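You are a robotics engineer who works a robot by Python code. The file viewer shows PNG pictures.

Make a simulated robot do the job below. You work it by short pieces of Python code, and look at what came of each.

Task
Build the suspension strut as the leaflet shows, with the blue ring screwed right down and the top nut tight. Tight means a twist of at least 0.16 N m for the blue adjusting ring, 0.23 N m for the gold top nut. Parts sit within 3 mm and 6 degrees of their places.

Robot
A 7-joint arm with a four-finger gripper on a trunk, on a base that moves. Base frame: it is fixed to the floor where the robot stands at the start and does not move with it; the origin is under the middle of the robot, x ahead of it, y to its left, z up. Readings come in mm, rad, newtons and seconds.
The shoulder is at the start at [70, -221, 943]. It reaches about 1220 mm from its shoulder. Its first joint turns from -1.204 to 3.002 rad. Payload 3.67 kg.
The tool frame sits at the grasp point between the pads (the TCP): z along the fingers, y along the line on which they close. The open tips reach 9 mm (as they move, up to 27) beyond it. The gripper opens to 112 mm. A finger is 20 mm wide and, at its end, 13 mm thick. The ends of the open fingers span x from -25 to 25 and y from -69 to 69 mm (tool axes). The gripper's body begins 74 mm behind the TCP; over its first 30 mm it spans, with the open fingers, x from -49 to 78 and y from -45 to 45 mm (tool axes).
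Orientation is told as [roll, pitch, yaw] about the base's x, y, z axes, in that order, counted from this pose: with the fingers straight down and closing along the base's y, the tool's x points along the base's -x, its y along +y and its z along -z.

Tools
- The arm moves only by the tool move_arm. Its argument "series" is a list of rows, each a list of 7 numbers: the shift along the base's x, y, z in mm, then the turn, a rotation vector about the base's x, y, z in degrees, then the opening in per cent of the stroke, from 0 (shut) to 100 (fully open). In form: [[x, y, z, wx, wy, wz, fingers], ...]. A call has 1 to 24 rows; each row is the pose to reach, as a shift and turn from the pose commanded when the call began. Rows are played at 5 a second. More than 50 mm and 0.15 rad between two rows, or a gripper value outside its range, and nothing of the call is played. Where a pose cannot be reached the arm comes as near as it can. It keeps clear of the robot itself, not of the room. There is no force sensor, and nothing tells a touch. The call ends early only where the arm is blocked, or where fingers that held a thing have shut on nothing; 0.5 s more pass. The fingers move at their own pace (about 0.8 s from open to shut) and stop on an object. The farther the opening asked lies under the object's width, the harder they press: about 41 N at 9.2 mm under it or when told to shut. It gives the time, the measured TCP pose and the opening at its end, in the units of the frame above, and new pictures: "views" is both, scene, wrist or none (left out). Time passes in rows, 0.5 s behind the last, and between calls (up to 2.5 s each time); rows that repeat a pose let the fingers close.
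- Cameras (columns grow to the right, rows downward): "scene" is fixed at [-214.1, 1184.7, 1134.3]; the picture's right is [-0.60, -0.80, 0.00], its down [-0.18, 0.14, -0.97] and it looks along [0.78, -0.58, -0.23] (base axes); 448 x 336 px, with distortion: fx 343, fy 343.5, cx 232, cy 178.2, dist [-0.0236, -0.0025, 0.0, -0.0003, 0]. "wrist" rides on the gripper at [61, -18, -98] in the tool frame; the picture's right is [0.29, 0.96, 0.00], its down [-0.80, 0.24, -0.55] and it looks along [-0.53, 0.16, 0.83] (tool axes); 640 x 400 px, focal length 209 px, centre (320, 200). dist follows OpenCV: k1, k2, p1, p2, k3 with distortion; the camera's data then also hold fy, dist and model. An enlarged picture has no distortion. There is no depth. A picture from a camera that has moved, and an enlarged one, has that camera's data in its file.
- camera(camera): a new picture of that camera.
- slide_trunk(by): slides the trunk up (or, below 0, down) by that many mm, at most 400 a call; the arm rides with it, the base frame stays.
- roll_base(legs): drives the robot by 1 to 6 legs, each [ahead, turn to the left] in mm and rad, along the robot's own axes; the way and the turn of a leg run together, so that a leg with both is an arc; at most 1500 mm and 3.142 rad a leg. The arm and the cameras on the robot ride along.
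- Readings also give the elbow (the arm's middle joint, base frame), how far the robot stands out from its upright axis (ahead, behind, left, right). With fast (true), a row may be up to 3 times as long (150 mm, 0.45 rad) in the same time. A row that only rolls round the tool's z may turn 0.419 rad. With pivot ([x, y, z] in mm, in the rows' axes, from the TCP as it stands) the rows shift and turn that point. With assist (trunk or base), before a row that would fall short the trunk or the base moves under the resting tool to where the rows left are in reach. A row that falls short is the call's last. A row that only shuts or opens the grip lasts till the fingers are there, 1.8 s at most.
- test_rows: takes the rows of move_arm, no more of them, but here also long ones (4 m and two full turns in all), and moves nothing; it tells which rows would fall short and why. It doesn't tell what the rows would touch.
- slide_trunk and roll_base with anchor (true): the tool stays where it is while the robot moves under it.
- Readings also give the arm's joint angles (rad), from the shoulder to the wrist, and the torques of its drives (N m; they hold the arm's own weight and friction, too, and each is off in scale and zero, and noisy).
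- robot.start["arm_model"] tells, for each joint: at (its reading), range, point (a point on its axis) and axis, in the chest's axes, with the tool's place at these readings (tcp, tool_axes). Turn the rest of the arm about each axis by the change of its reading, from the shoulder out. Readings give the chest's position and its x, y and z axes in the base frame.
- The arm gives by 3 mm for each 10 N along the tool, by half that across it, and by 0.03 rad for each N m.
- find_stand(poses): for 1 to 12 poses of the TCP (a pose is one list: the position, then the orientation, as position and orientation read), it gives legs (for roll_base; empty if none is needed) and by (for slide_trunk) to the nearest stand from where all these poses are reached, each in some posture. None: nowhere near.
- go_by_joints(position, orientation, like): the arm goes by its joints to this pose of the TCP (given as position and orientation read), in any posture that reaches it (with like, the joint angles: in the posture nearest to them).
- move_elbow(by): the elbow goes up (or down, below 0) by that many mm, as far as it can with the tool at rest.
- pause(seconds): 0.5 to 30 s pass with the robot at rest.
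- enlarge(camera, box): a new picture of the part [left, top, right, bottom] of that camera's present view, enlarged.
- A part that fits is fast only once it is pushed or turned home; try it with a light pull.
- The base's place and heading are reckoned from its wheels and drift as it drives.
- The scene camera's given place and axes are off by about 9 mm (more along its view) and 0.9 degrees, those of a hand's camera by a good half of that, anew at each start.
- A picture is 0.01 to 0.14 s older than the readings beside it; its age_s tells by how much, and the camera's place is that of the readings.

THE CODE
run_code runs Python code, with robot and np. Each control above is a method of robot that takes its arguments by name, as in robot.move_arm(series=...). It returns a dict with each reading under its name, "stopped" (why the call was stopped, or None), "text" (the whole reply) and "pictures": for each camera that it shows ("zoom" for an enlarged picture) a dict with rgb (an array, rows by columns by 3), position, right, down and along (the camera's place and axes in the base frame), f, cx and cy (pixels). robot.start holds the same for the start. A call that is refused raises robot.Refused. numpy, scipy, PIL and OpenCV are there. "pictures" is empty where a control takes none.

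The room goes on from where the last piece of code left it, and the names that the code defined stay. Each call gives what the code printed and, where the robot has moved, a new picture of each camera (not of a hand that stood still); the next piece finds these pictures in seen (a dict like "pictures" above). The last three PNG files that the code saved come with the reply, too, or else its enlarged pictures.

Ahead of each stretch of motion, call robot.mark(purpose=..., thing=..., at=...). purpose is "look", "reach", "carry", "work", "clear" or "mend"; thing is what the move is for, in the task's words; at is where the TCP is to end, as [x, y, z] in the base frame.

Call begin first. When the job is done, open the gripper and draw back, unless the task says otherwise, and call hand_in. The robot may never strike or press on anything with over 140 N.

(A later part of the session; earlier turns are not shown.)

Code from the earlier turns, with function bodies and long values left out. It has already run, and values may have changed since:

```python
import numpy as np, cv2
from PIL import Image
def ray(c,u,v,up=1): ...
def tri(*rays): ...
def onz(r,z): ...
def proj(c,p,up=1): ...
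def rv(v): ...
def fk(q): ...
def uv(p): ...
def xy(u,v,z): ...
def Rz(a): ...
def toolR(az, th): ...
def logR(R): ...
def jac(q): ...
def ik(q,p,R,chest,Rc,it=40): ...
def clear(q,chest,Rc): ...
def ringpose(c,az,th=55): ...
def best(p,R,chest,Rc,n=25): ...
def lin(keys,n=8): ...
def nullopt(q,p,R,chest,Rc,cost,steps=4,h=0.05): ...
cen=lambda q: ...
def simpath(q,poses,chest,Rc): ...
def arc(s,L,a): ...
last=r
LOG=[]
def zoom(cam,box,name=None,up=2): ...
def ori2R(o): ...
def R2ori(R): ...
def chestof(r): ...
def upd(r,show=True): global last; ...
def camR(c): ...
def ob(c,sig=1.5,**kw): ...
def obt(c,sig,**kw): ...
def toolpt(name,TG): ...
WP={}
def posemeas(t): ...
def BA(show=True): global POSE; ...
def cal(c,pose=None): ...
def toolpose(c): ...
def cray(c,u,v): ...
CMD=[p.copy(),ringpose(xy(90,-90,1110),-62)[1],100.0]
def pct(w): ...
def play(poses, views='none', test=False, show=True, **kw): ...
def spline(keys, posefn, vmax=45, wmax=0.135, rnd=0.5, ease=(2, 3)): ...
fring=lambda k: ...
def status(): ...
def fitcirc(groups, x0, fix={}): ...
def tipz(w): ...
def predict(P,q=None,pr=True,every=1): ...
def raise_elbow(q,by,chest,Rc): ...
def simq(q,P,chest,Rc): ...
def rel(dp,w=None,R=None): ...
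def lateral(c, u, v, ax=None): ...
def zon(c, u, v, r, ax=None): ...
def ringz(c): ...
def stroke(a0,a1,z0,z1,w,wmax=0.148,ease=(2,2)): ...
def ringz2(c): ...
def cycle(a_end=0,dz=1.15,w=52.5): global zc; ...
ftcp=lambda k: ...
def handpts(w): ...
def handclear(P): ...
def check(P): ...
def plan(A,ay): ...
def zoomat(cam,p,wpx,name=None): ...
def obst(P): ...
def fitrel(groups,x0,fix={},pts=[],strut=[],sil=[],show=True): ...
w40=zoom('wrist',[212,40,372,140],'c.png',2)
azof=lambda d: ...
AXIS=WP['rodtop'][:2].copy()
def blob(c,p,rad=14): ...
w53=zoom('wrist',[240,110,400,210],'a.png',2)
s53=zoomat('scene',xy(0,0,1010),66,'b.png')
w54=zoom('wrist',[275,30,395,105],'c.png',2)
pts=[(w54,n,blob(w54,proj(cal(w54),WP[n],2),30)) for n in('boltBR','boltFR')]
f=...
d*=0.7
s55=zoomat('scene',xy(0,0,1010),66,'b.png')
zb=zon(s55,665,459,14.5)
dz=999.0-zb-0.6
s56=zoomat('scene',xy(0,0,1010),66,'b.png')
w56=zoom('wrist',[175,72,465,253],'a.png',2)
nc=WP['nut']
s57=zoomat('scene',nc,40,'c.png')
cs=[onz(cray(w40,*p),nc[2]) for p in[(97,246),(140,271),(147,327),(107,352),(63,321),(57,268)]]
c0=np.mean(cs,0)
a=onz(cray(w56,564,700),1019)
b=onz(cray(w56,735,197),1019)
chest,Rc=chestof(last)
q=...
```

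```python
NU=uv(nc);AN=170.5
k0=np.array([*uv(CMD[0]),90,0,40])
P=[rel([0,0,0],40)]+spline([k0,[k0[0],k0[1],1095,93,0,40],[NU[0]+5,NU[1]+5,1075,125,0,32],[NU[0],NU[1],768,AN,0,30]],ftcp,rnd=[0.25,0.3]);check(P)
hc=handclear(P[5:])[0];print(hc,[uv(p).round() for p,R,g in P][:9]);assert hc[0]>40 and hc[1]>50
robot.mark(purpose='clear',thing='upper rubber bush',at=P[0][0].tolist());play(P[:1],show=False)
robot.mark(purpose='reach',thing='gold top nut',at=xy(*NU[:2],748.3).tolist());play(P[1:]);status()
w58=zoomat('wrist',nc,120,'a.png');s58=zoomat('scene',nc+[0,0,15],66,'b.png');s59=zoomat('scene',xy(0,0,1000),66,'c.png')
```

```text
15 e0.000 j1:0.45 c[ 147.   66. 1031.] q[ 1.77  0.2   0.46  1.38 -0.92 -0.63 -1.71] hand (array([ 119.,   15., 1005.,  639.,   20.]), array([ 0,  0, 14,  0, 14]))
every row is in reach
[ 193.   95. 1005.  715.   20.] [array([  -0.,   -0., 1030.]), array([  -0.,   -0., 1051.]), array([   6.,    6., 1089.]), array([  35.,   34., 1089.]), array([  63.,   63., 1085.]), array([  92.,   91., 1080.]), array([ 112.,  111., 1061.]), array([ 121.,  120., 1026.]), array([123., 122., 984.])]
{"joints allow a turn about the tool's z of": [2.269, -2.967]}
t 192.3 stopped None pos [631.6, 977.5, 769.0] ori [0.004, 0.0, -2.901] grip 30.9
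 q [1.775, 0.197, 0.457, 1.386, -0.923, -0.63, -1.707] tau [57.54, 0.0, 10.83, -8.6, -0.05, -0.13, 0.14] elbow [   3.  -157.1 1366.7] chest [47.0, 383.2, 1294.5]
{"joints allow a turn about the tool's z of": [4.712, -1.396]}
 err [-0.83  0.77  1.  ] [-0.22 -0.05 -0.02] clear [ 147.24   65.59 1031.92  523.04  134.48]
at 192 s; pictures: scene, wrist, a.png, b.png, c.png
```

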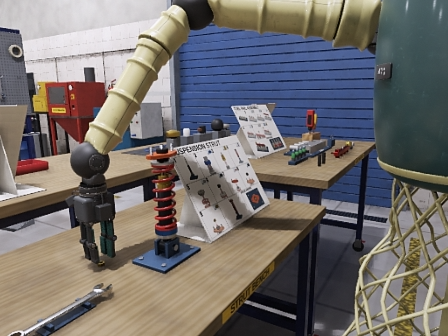

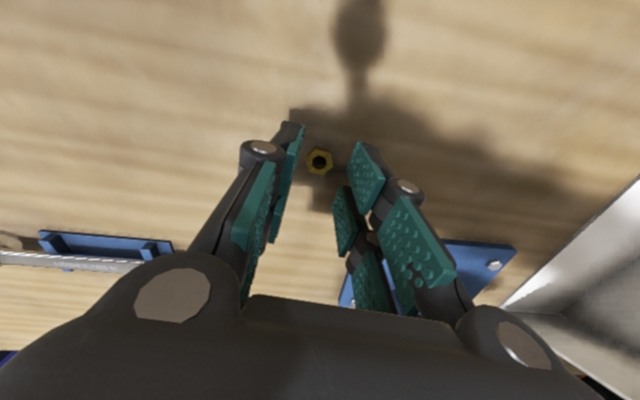

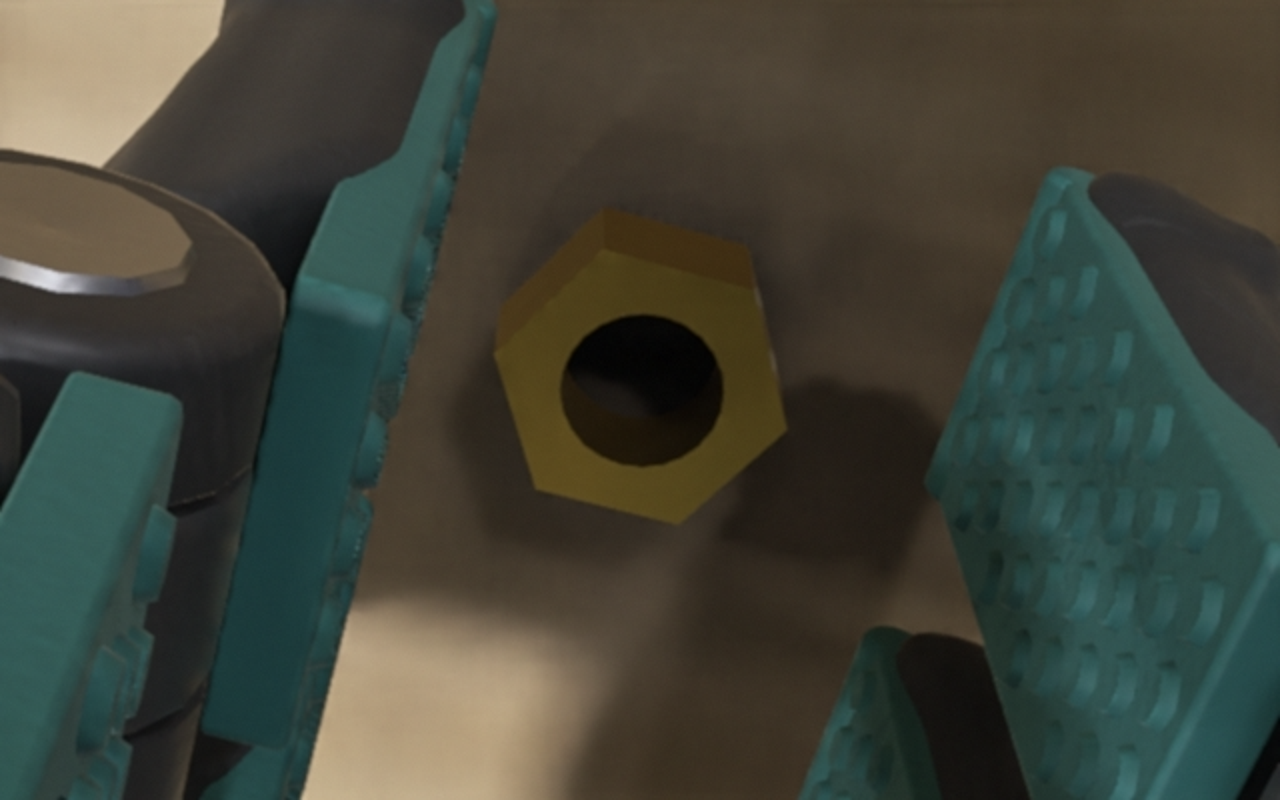

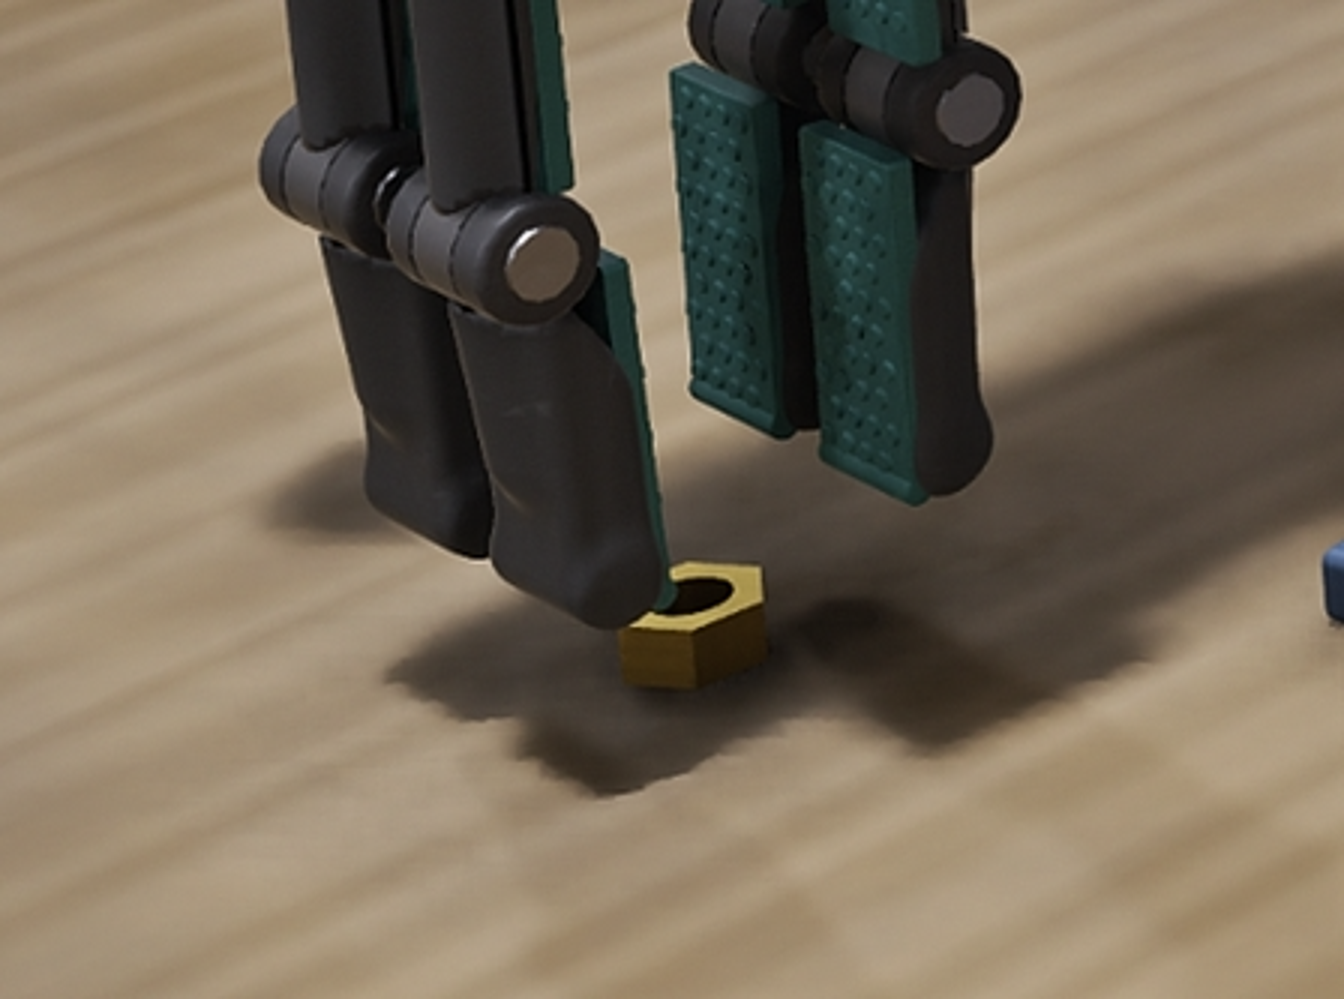

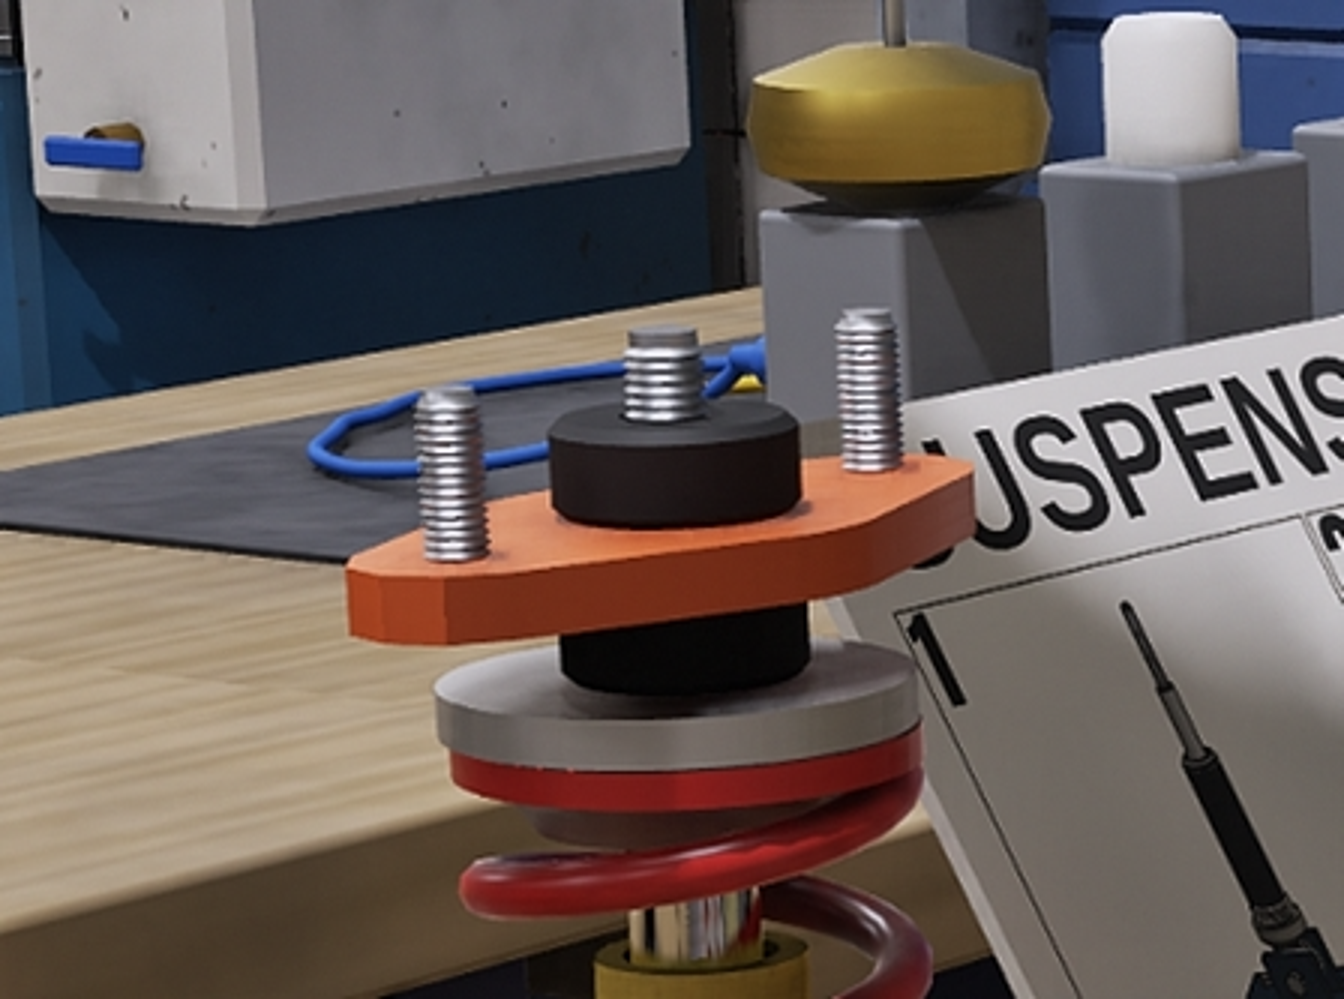

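```python
a=robot.camera(camera='wrist')['pictures']['wrist']; Image.fromarray(a['rgb']).resize((1280,800),Image.BICUBIC).save('a.png')
s60=zoomat('scene',xy(0,0,900),200,'b.png')
s61=zoomat('scene',xy(0,0,1000),66,'c.png')
print(AN,NU,nc, CMD[0], ftcp([*NU[:2],768,AN,0,30]))
```

```text
170.5 [119.57 118.29 728.08] [632.43 976.73 728.08] [632.43 976.73 768.  ] (array([632.43, 976.73, 768.  ]), array([[ 0.97,  0.24, -0.  ],
       [ 0.24, -0.97, -0.  ],
       [ 0.  ,  0.  , -1.  ]]))
at 192 s; pictures: a.png, b.png, c.png
```

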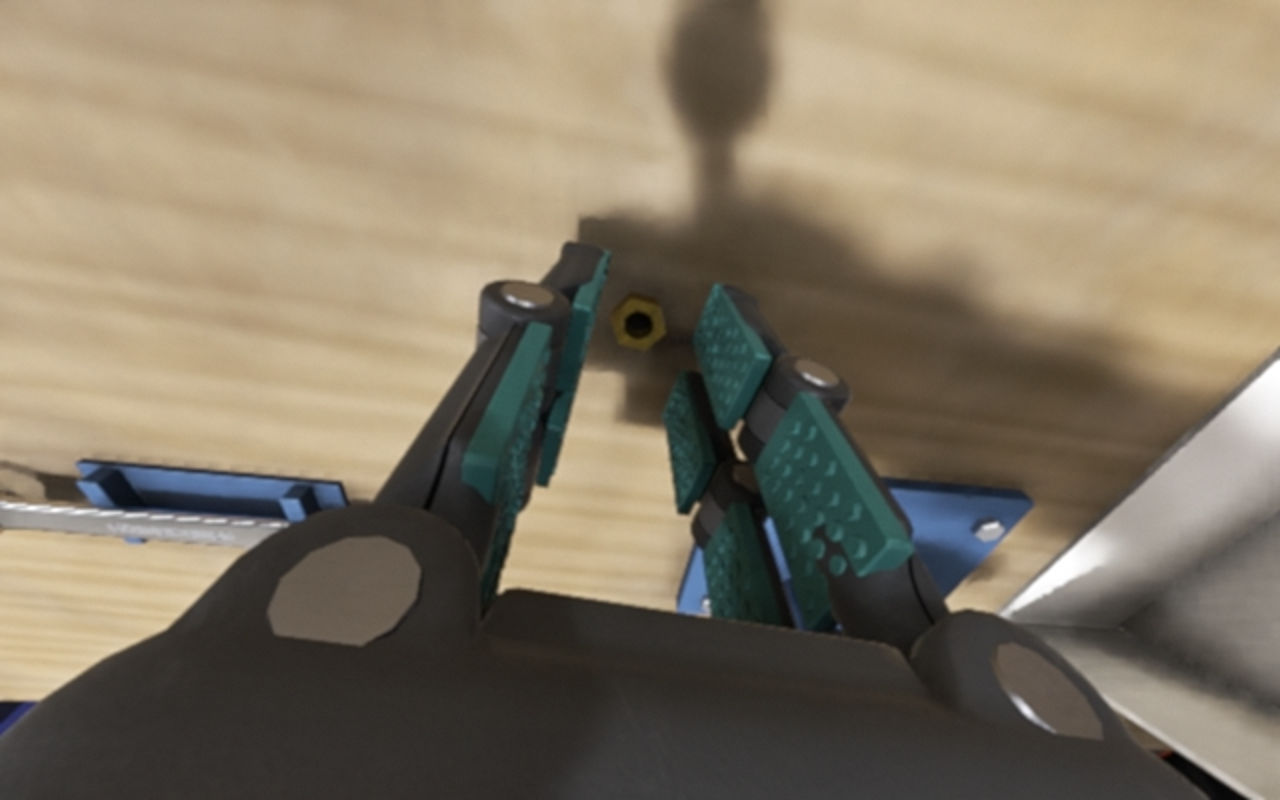

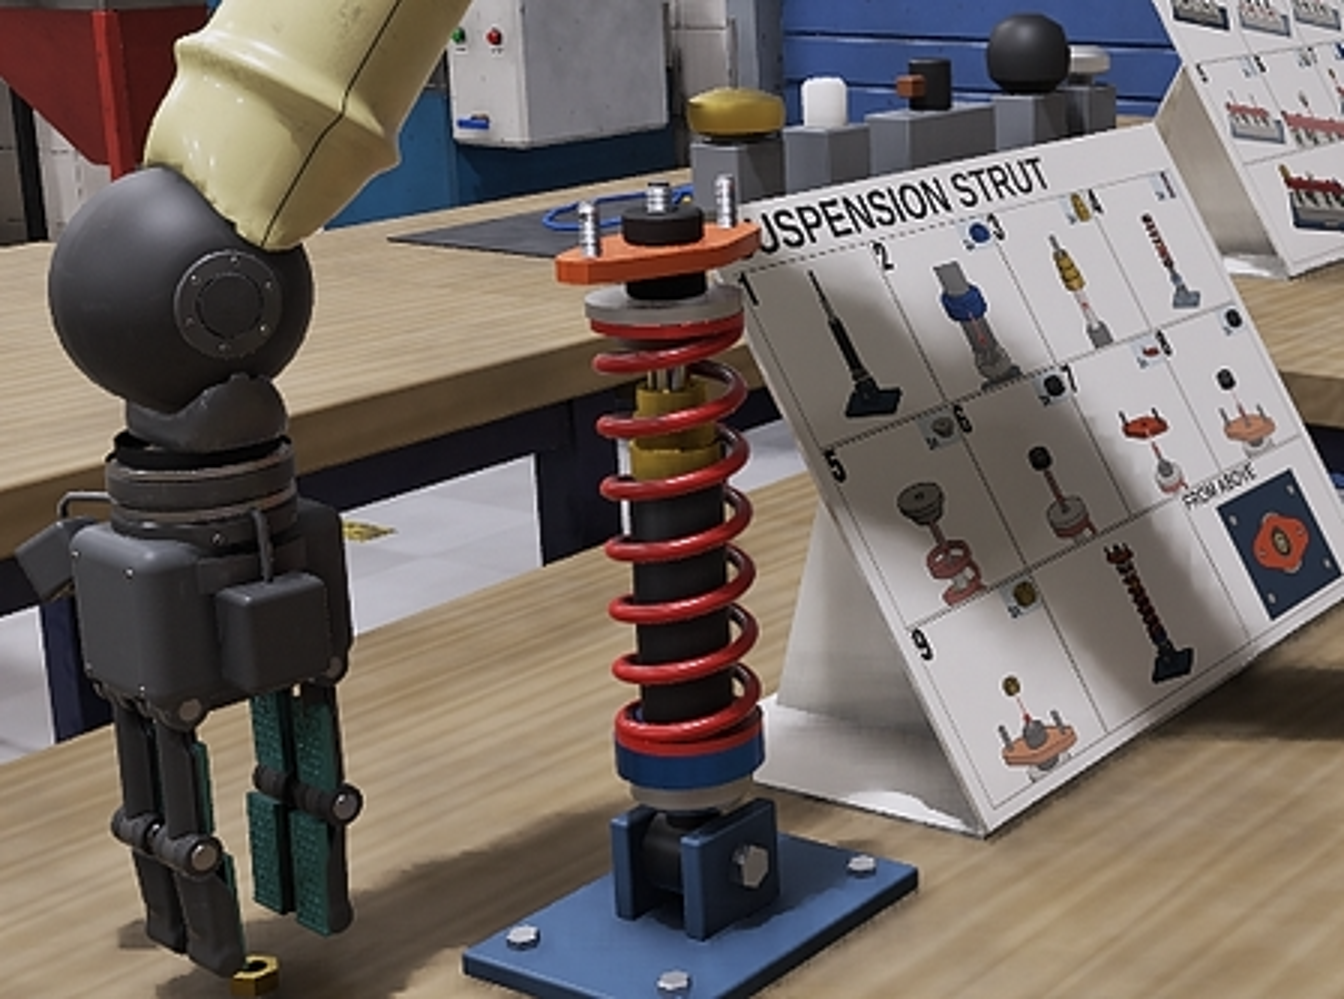

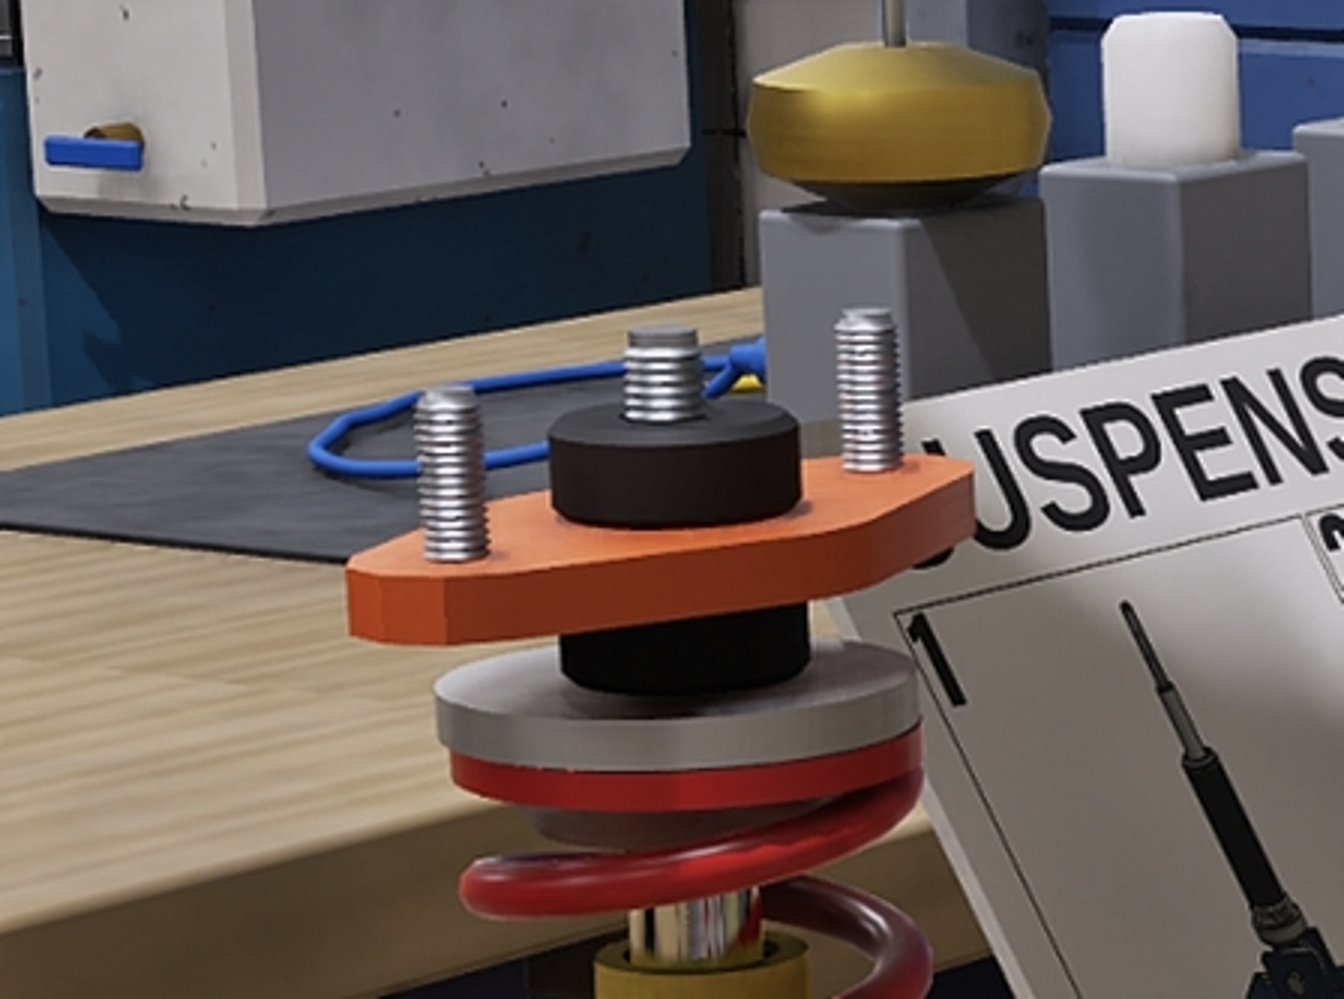

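```python
cs=[(604,250),(756,288),(788,430),(678,525),(535,489),(494,356)]
tp,tR=toolpose(w58)
P=np.array([onz(cray(w58,*p),728.08) for p in cs]);c=P.mean(0)
print(c,np.linalg.norm(P-c,axis=1),[azof(p-c)%60 for p in P])
print('tool',tp,tR.T@(c-tp), 'tilt',np.degrees(logR(tR@CMD[1].T)))
for L in LOG[-8:]:
    print(L.get('t'),np.array(L['position'])-L['cmd'][0] if 'cmd' in L else None,L['grip_width'],L['cmd'][2]*1.12 if 'cmd' in L else None)
s62=zoomat('scene',nc+[0,0,10],66,'a.png')
```

```text
[631.33 976.82 728.08] [ 9.87 10.08  9.93  9.89  9.95  9.89] [np.float64(20.882922816214325), np.float64(21.273058606545163), np.float64(21.097491271661426), np.float64(20.736052301298855), np.float64(20.626943648270725), np.float64(21.8969612197332)]
tool [631.38 976.75 768.46] [-0.02 -0.17 40.38] tilt [-0.13 -0.02 -0.08]
177.5 [-0.08 -0.05  0.14] 64.3 64.0
181.3 [-0.65  1.45 -1.5 ] 45.2 44.0
182.6 [ 0.61  0.3  -0.63] 27.7 23.0
186.5 [ 1.   -0.95 -0.2 ] 27.7 23.0
187.3 [ 0.62  0.52 -1.41] 27.7 23.0
188.2 [-0.98  0.02  0.47] 27.7 23.0
189.0 [ 0.22 -0.48 -0.03] 39.6 40.00000000000001
192.3 [-0.83  0.77  1.  ] 30.9 30.0
at 192 s; pictures: a.png
```

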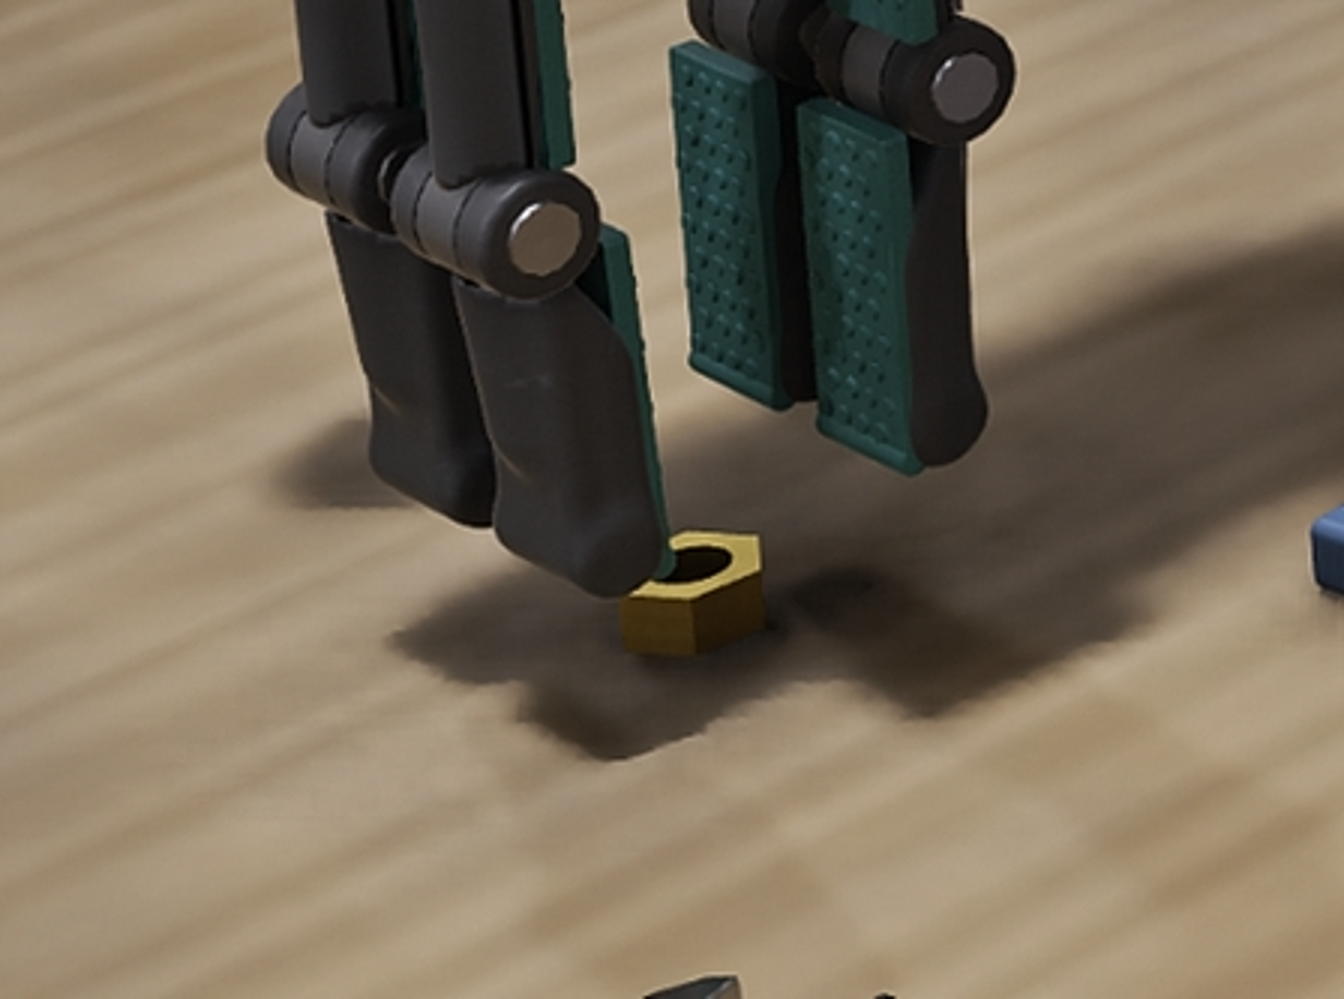

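```python
c=cal(s62)
for x in(-25,-5,5,25):
    for y in(-15.45,15.45):
        print(x,y,proj(c,tp+tR@[x,y,tipz(30.9)],3).round())
robot.mark(purpose='reach',thing='gold top nut',at=[632,976.8,748.6])
P=[rel([-0.3,0,-9],29),rel([-0.5,0,-16],27),rel([-0.6,0,-19.4],26)]
play(P);status()
w63=zoomat('wrist',nc,107,'a.png');s63=zoomat('scene',nc+[0,0,10],66,'b.png')
```

```text
-25 -15.45 [677. 574.]
-25 15.45 [901. 483.]
-5 -15.45 [590. 528.]
-5 15.45 [813. 439.]
5 -15.45 [548. 505.]
5 15.45 [770. 417.]
25 -15.45 [464. 460.]
25 15.45 [686. 375.]
t 193.4 stopped None pos [631.7, 977.1, 748.7] ori [0.002, 0.0, -2.901] grip 26.4
 q [1.744, 0.188, 0.454, 1.36, -0.923, -0.616, -1.707] tau [58.07, 0.16, 10.16, -8.71, -0.2, -0.12, 0.13] elbow [   4.1  -155.83 1348.1 ] chest [47.0, 383.2, 1294.4]
{"joints allow a turn about the tool's z of": [4.887, -1.396]}
 err [-0.13  0.37  0.1 ] [-0.11 -0.03 -0.02] clear [ 138.86   55.5  1031.27  522.2   115.35]
at 193 s; pictures: scene, wrist, a.png, b.png
```

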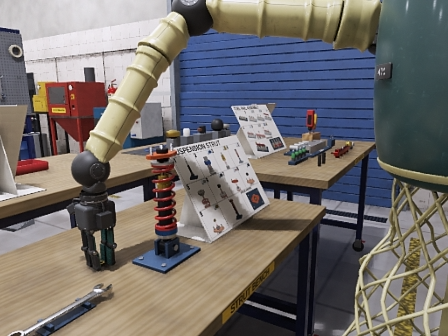

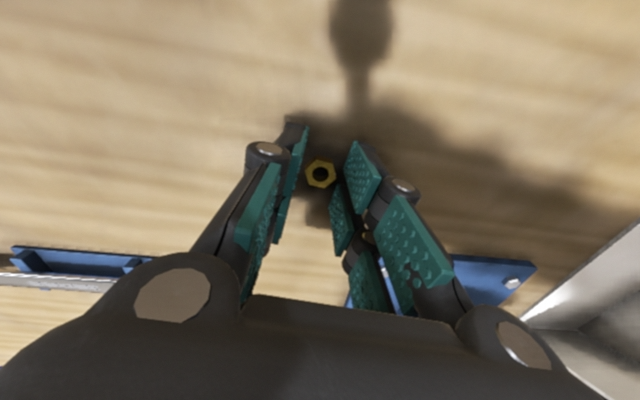

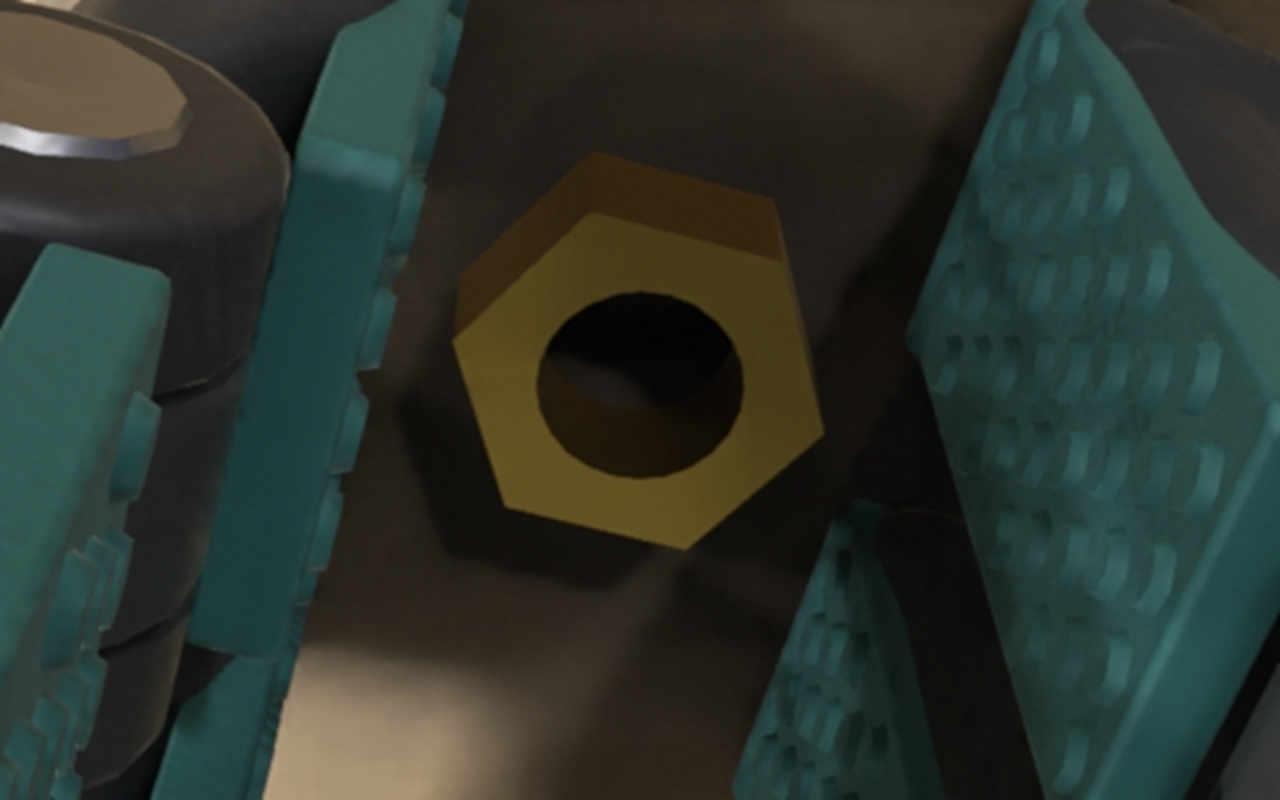

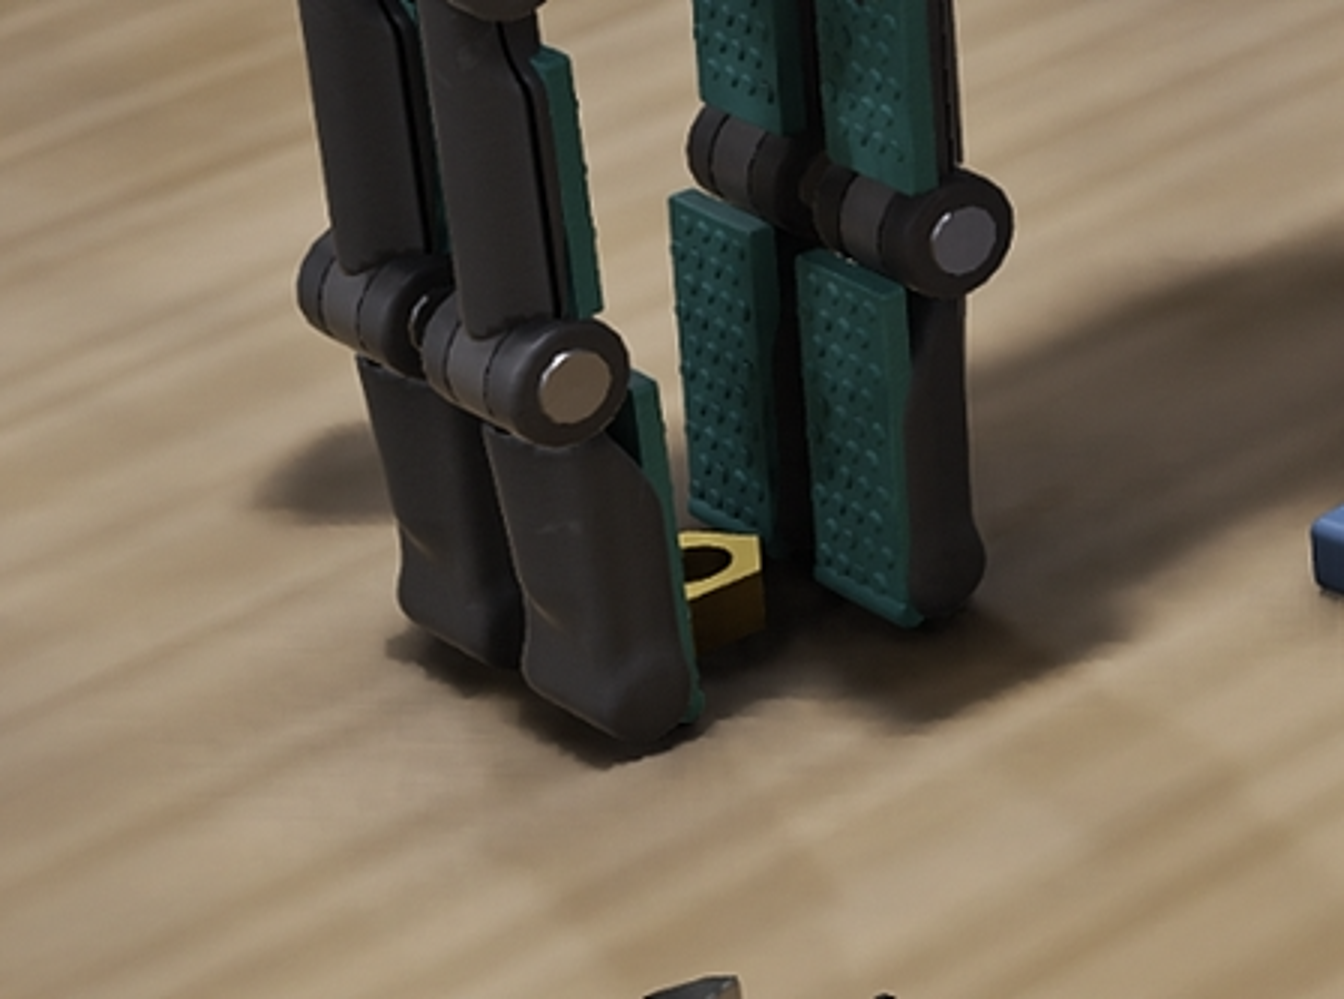

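```python
play([rel([0,0,0],8)]);status()
w64=zoomat('wrist',nc,107,'a.png');s64=zoomat('scene',nc+[0,0,10],66,'b.png')
```

```text
t 194.2 stopped None pos [631.5, 975.9, 747.2] ori [0.002, 0.0, -2.901] grip 13.6
 q [1.745, 0.188, 0.454, 1.36, -0.923, -0.618, -1.709] tau [57.41, 0.83, 10.83, -8.84, -0.03, -0.21, 0.1] elbow [   4.1  -155.83 1348.1 ] chest [47.1, 383.2, 1294.4]
{"joints allow a turn about the tool's z of": [4.887, -1.396]}
 err [-0.33 -0.83 -1.4 ] [-0.11 -0.03 -0.02] clear [ 139.25   56.1  1031.    522.16  116.09]
at 194 s; pictures: scene, wrist, a.png, b.png
```

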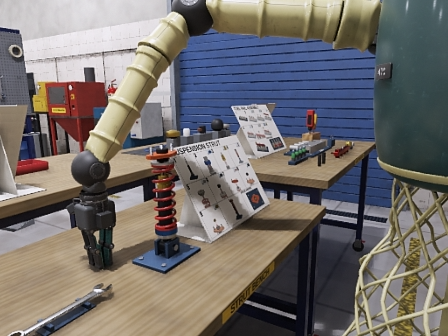

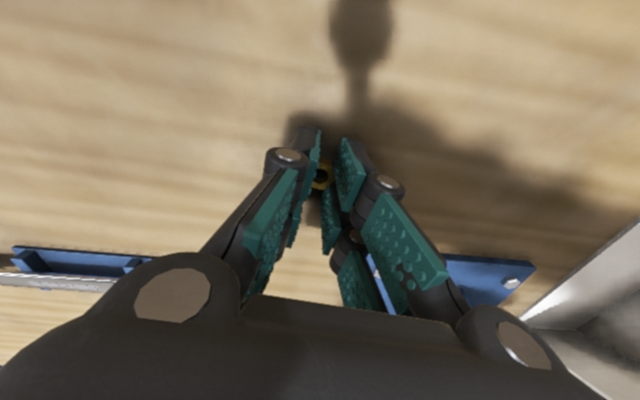

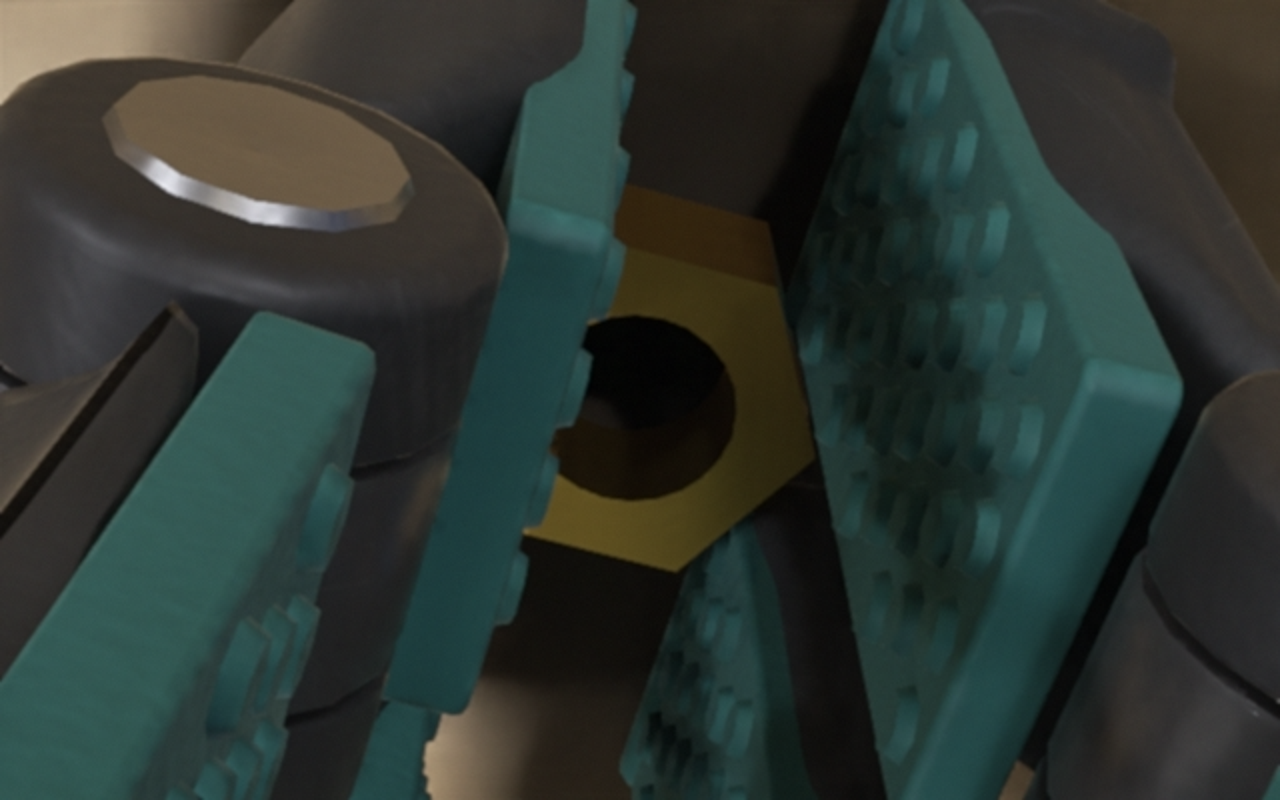

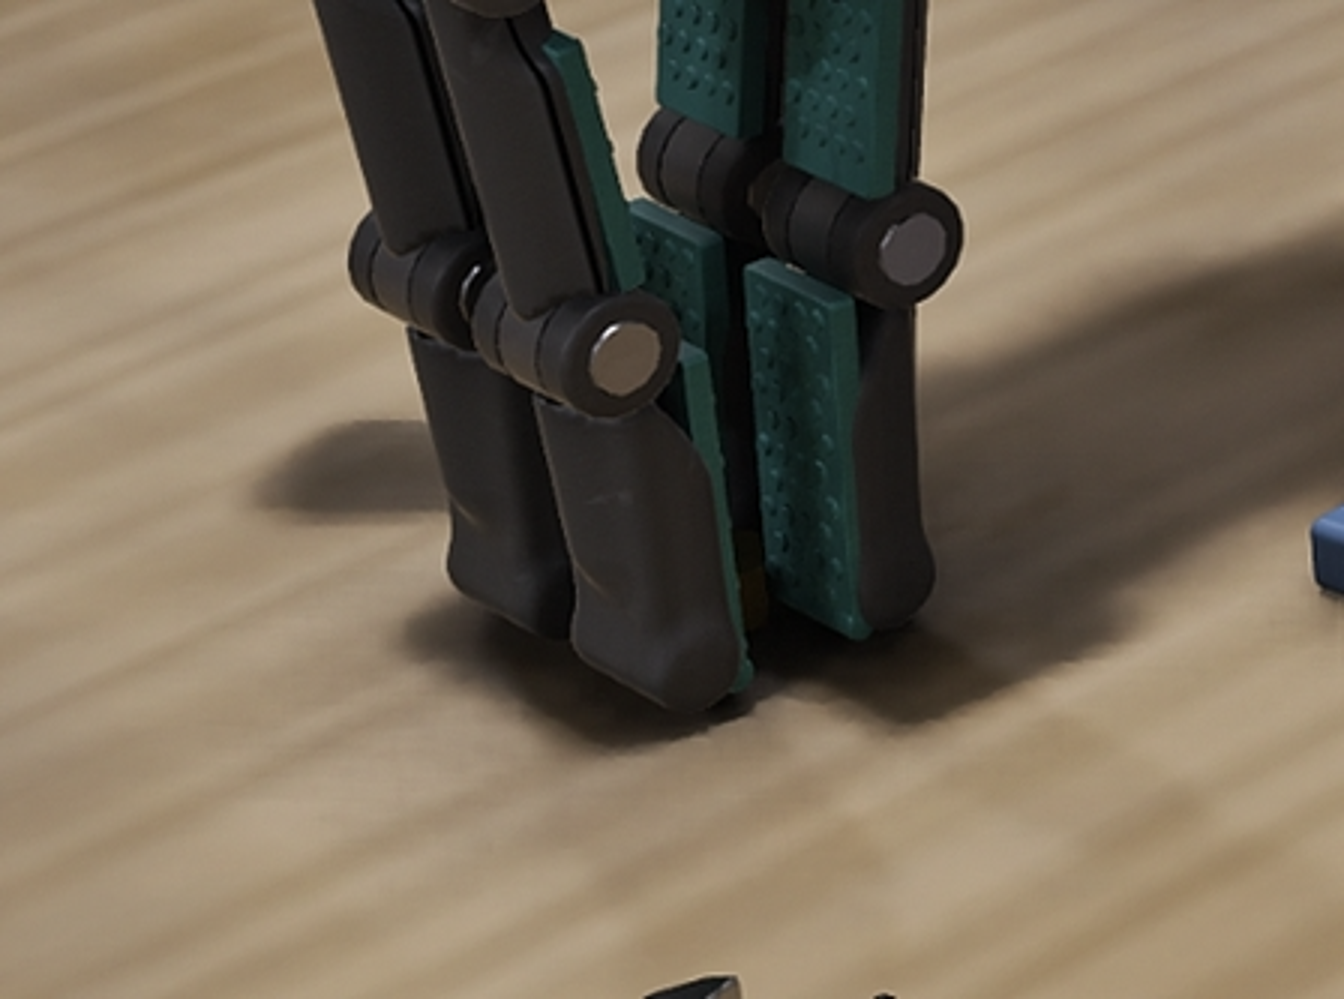

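```python
AU=uv(np.r_[AXIS,0])[:2];k0=uv(CMD[0]);print(AU,k0)
ASC=azof(np.r_[AXIS,0]-cal(s64)['position'])%360;print(ASC)
A0=222.
keys=[[*k0,AN,0,8],[k0[0],k0[1],800,AN,0,8],[k0[0]*0.6,k0[1]*0.6,1085,210,0,8],[*AU,1085,A0,0,8],[*AU,1054.5,A0,0,8]]
P=spline(keys,ftcp,rnd=[0.3,0.3,0.5],vmax=40)
check(P)
for p,R,g in P:
    H=p+handpts(13.6)@R.T; r=np.linalg.norm(H[:,:2]-AXIS,axis=1)
    print(uv(p).round(), np.hypot(np.maximum(r-52,0),np.maximum(H[:,2]-1021,0)).min().round())
```

```text
[0.31 0.04] [119.02 118.52 748.6 ]
310.93794471120685
13 e0.000 j4:0.49 c[ 147.   66. 1031.] q[ 2.31  0.52  0.55  2.03 -1.12 -0.84 -2.34] hand (array([ 147.,    5., 1005.,  646.,   21.]), array([12, 12,  0, 12,  0]))
every row is in reach
[119. 119. 768.] 56.0
[117. 116. 807.] 52.0
[111. 111. 846.] 43.0
[105. 105. 884.] 33.0
[ 99.  98. 923.] 24.0
[ 92.  92. 961.] 21.0
[ 86.  85. 999.] 35.0
[  78.   78. 1037.] 28.0
[  66.   65. 1072.] 28.0
[  41.   41. 1085.] 38.0
[  13.   13. 1083.] 35.0
[   0.    0. 1068.] 20.0
[   0.    0. 1054.] 7.0
at 194 s; pictures: scene, wrist
```

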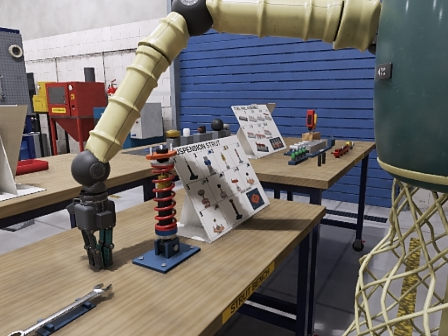

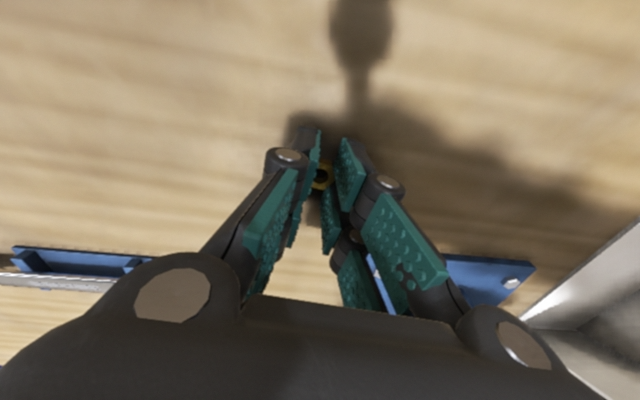

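```python
A0=221.
keys=[[*k0,AN,0,8],[k0[0],k0[1],800,AN,0,8],[k0[0]*0.8,k0[1]*0.8,1088,208,0,8],[*AU,1088,A0,0,8],[*AU,1054.5,A0,0,8]]
P=spline(keys,ftcp,rnd=[0.3,0.3,0.5],vmax=38,ease=(3,4))
check(P)
print([np.hypot(np.maximum(np.linalg.norm((p+handpts(13.6)@R.T)[:,:2]-AXIS,axis=1)-52,0),np.maximum((p+handpts(13.6)@R.T)[:,2]-1021,0)).min().round() for p,R,g in P])
robot.mark(purpose='carry',thing='gold top nut',at=[*map(float,AXIS),1047])
play(P);status()
w65=zoomat('wrist',np.r_[AXIS,1027],107,'a.png');s65=zoomat('scene',np.r_[AXIS,1015],66,'b.png')
```

```text
16 e0.000 j4:0.49 c[ 143.   62. 1031.] q[ 2.31  0.52  0.55  2.03 -1.12 -0.85 -2.32] hand (array([ 147.,    5., 1005.,  646.,   14.]), array([15, 15,  0, 15,  0]))
every row is in reach
[np.float64(56.0), np.float64(56.0), np.float64(52.0), np.float64(47.0), np.float64(42.0), np.float64(38.0), np.float64(37.0), np.float64(58.0), np.float64(57.0), np.float64(49.0), np.float64(45.0), np.float64(41.0), np.float64(39.0), np.float64(32.0), np.float64(16.0), np.float64(7.0)]
t 197.9 stopped None pos [570.6, 820.6, 1053.0] ori [0.001, -0.001, -2.015] grip 13.6
 q [2.311, 0.52, 0.555, 2.025, -1.117, -0.848, -2.321] tau [43.59, -5.82, 14.55, -8.24, -0.16, -0.09, 0.07] elbow [ -43.97 -367.04 1579.7 ] chest [47.2, 383.0, 1294.3]
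{"joints allow a turn about the tool's z of": [4.538, -0.698]}
 err [ 0.93 -0.36 -1.5 ] [-0.08 -0.03  0.25] clear [ 209.78  115.37 1233.42  523.32  420.37]
at 198 s; pictures: scene, wrist, a.png, b.png
```

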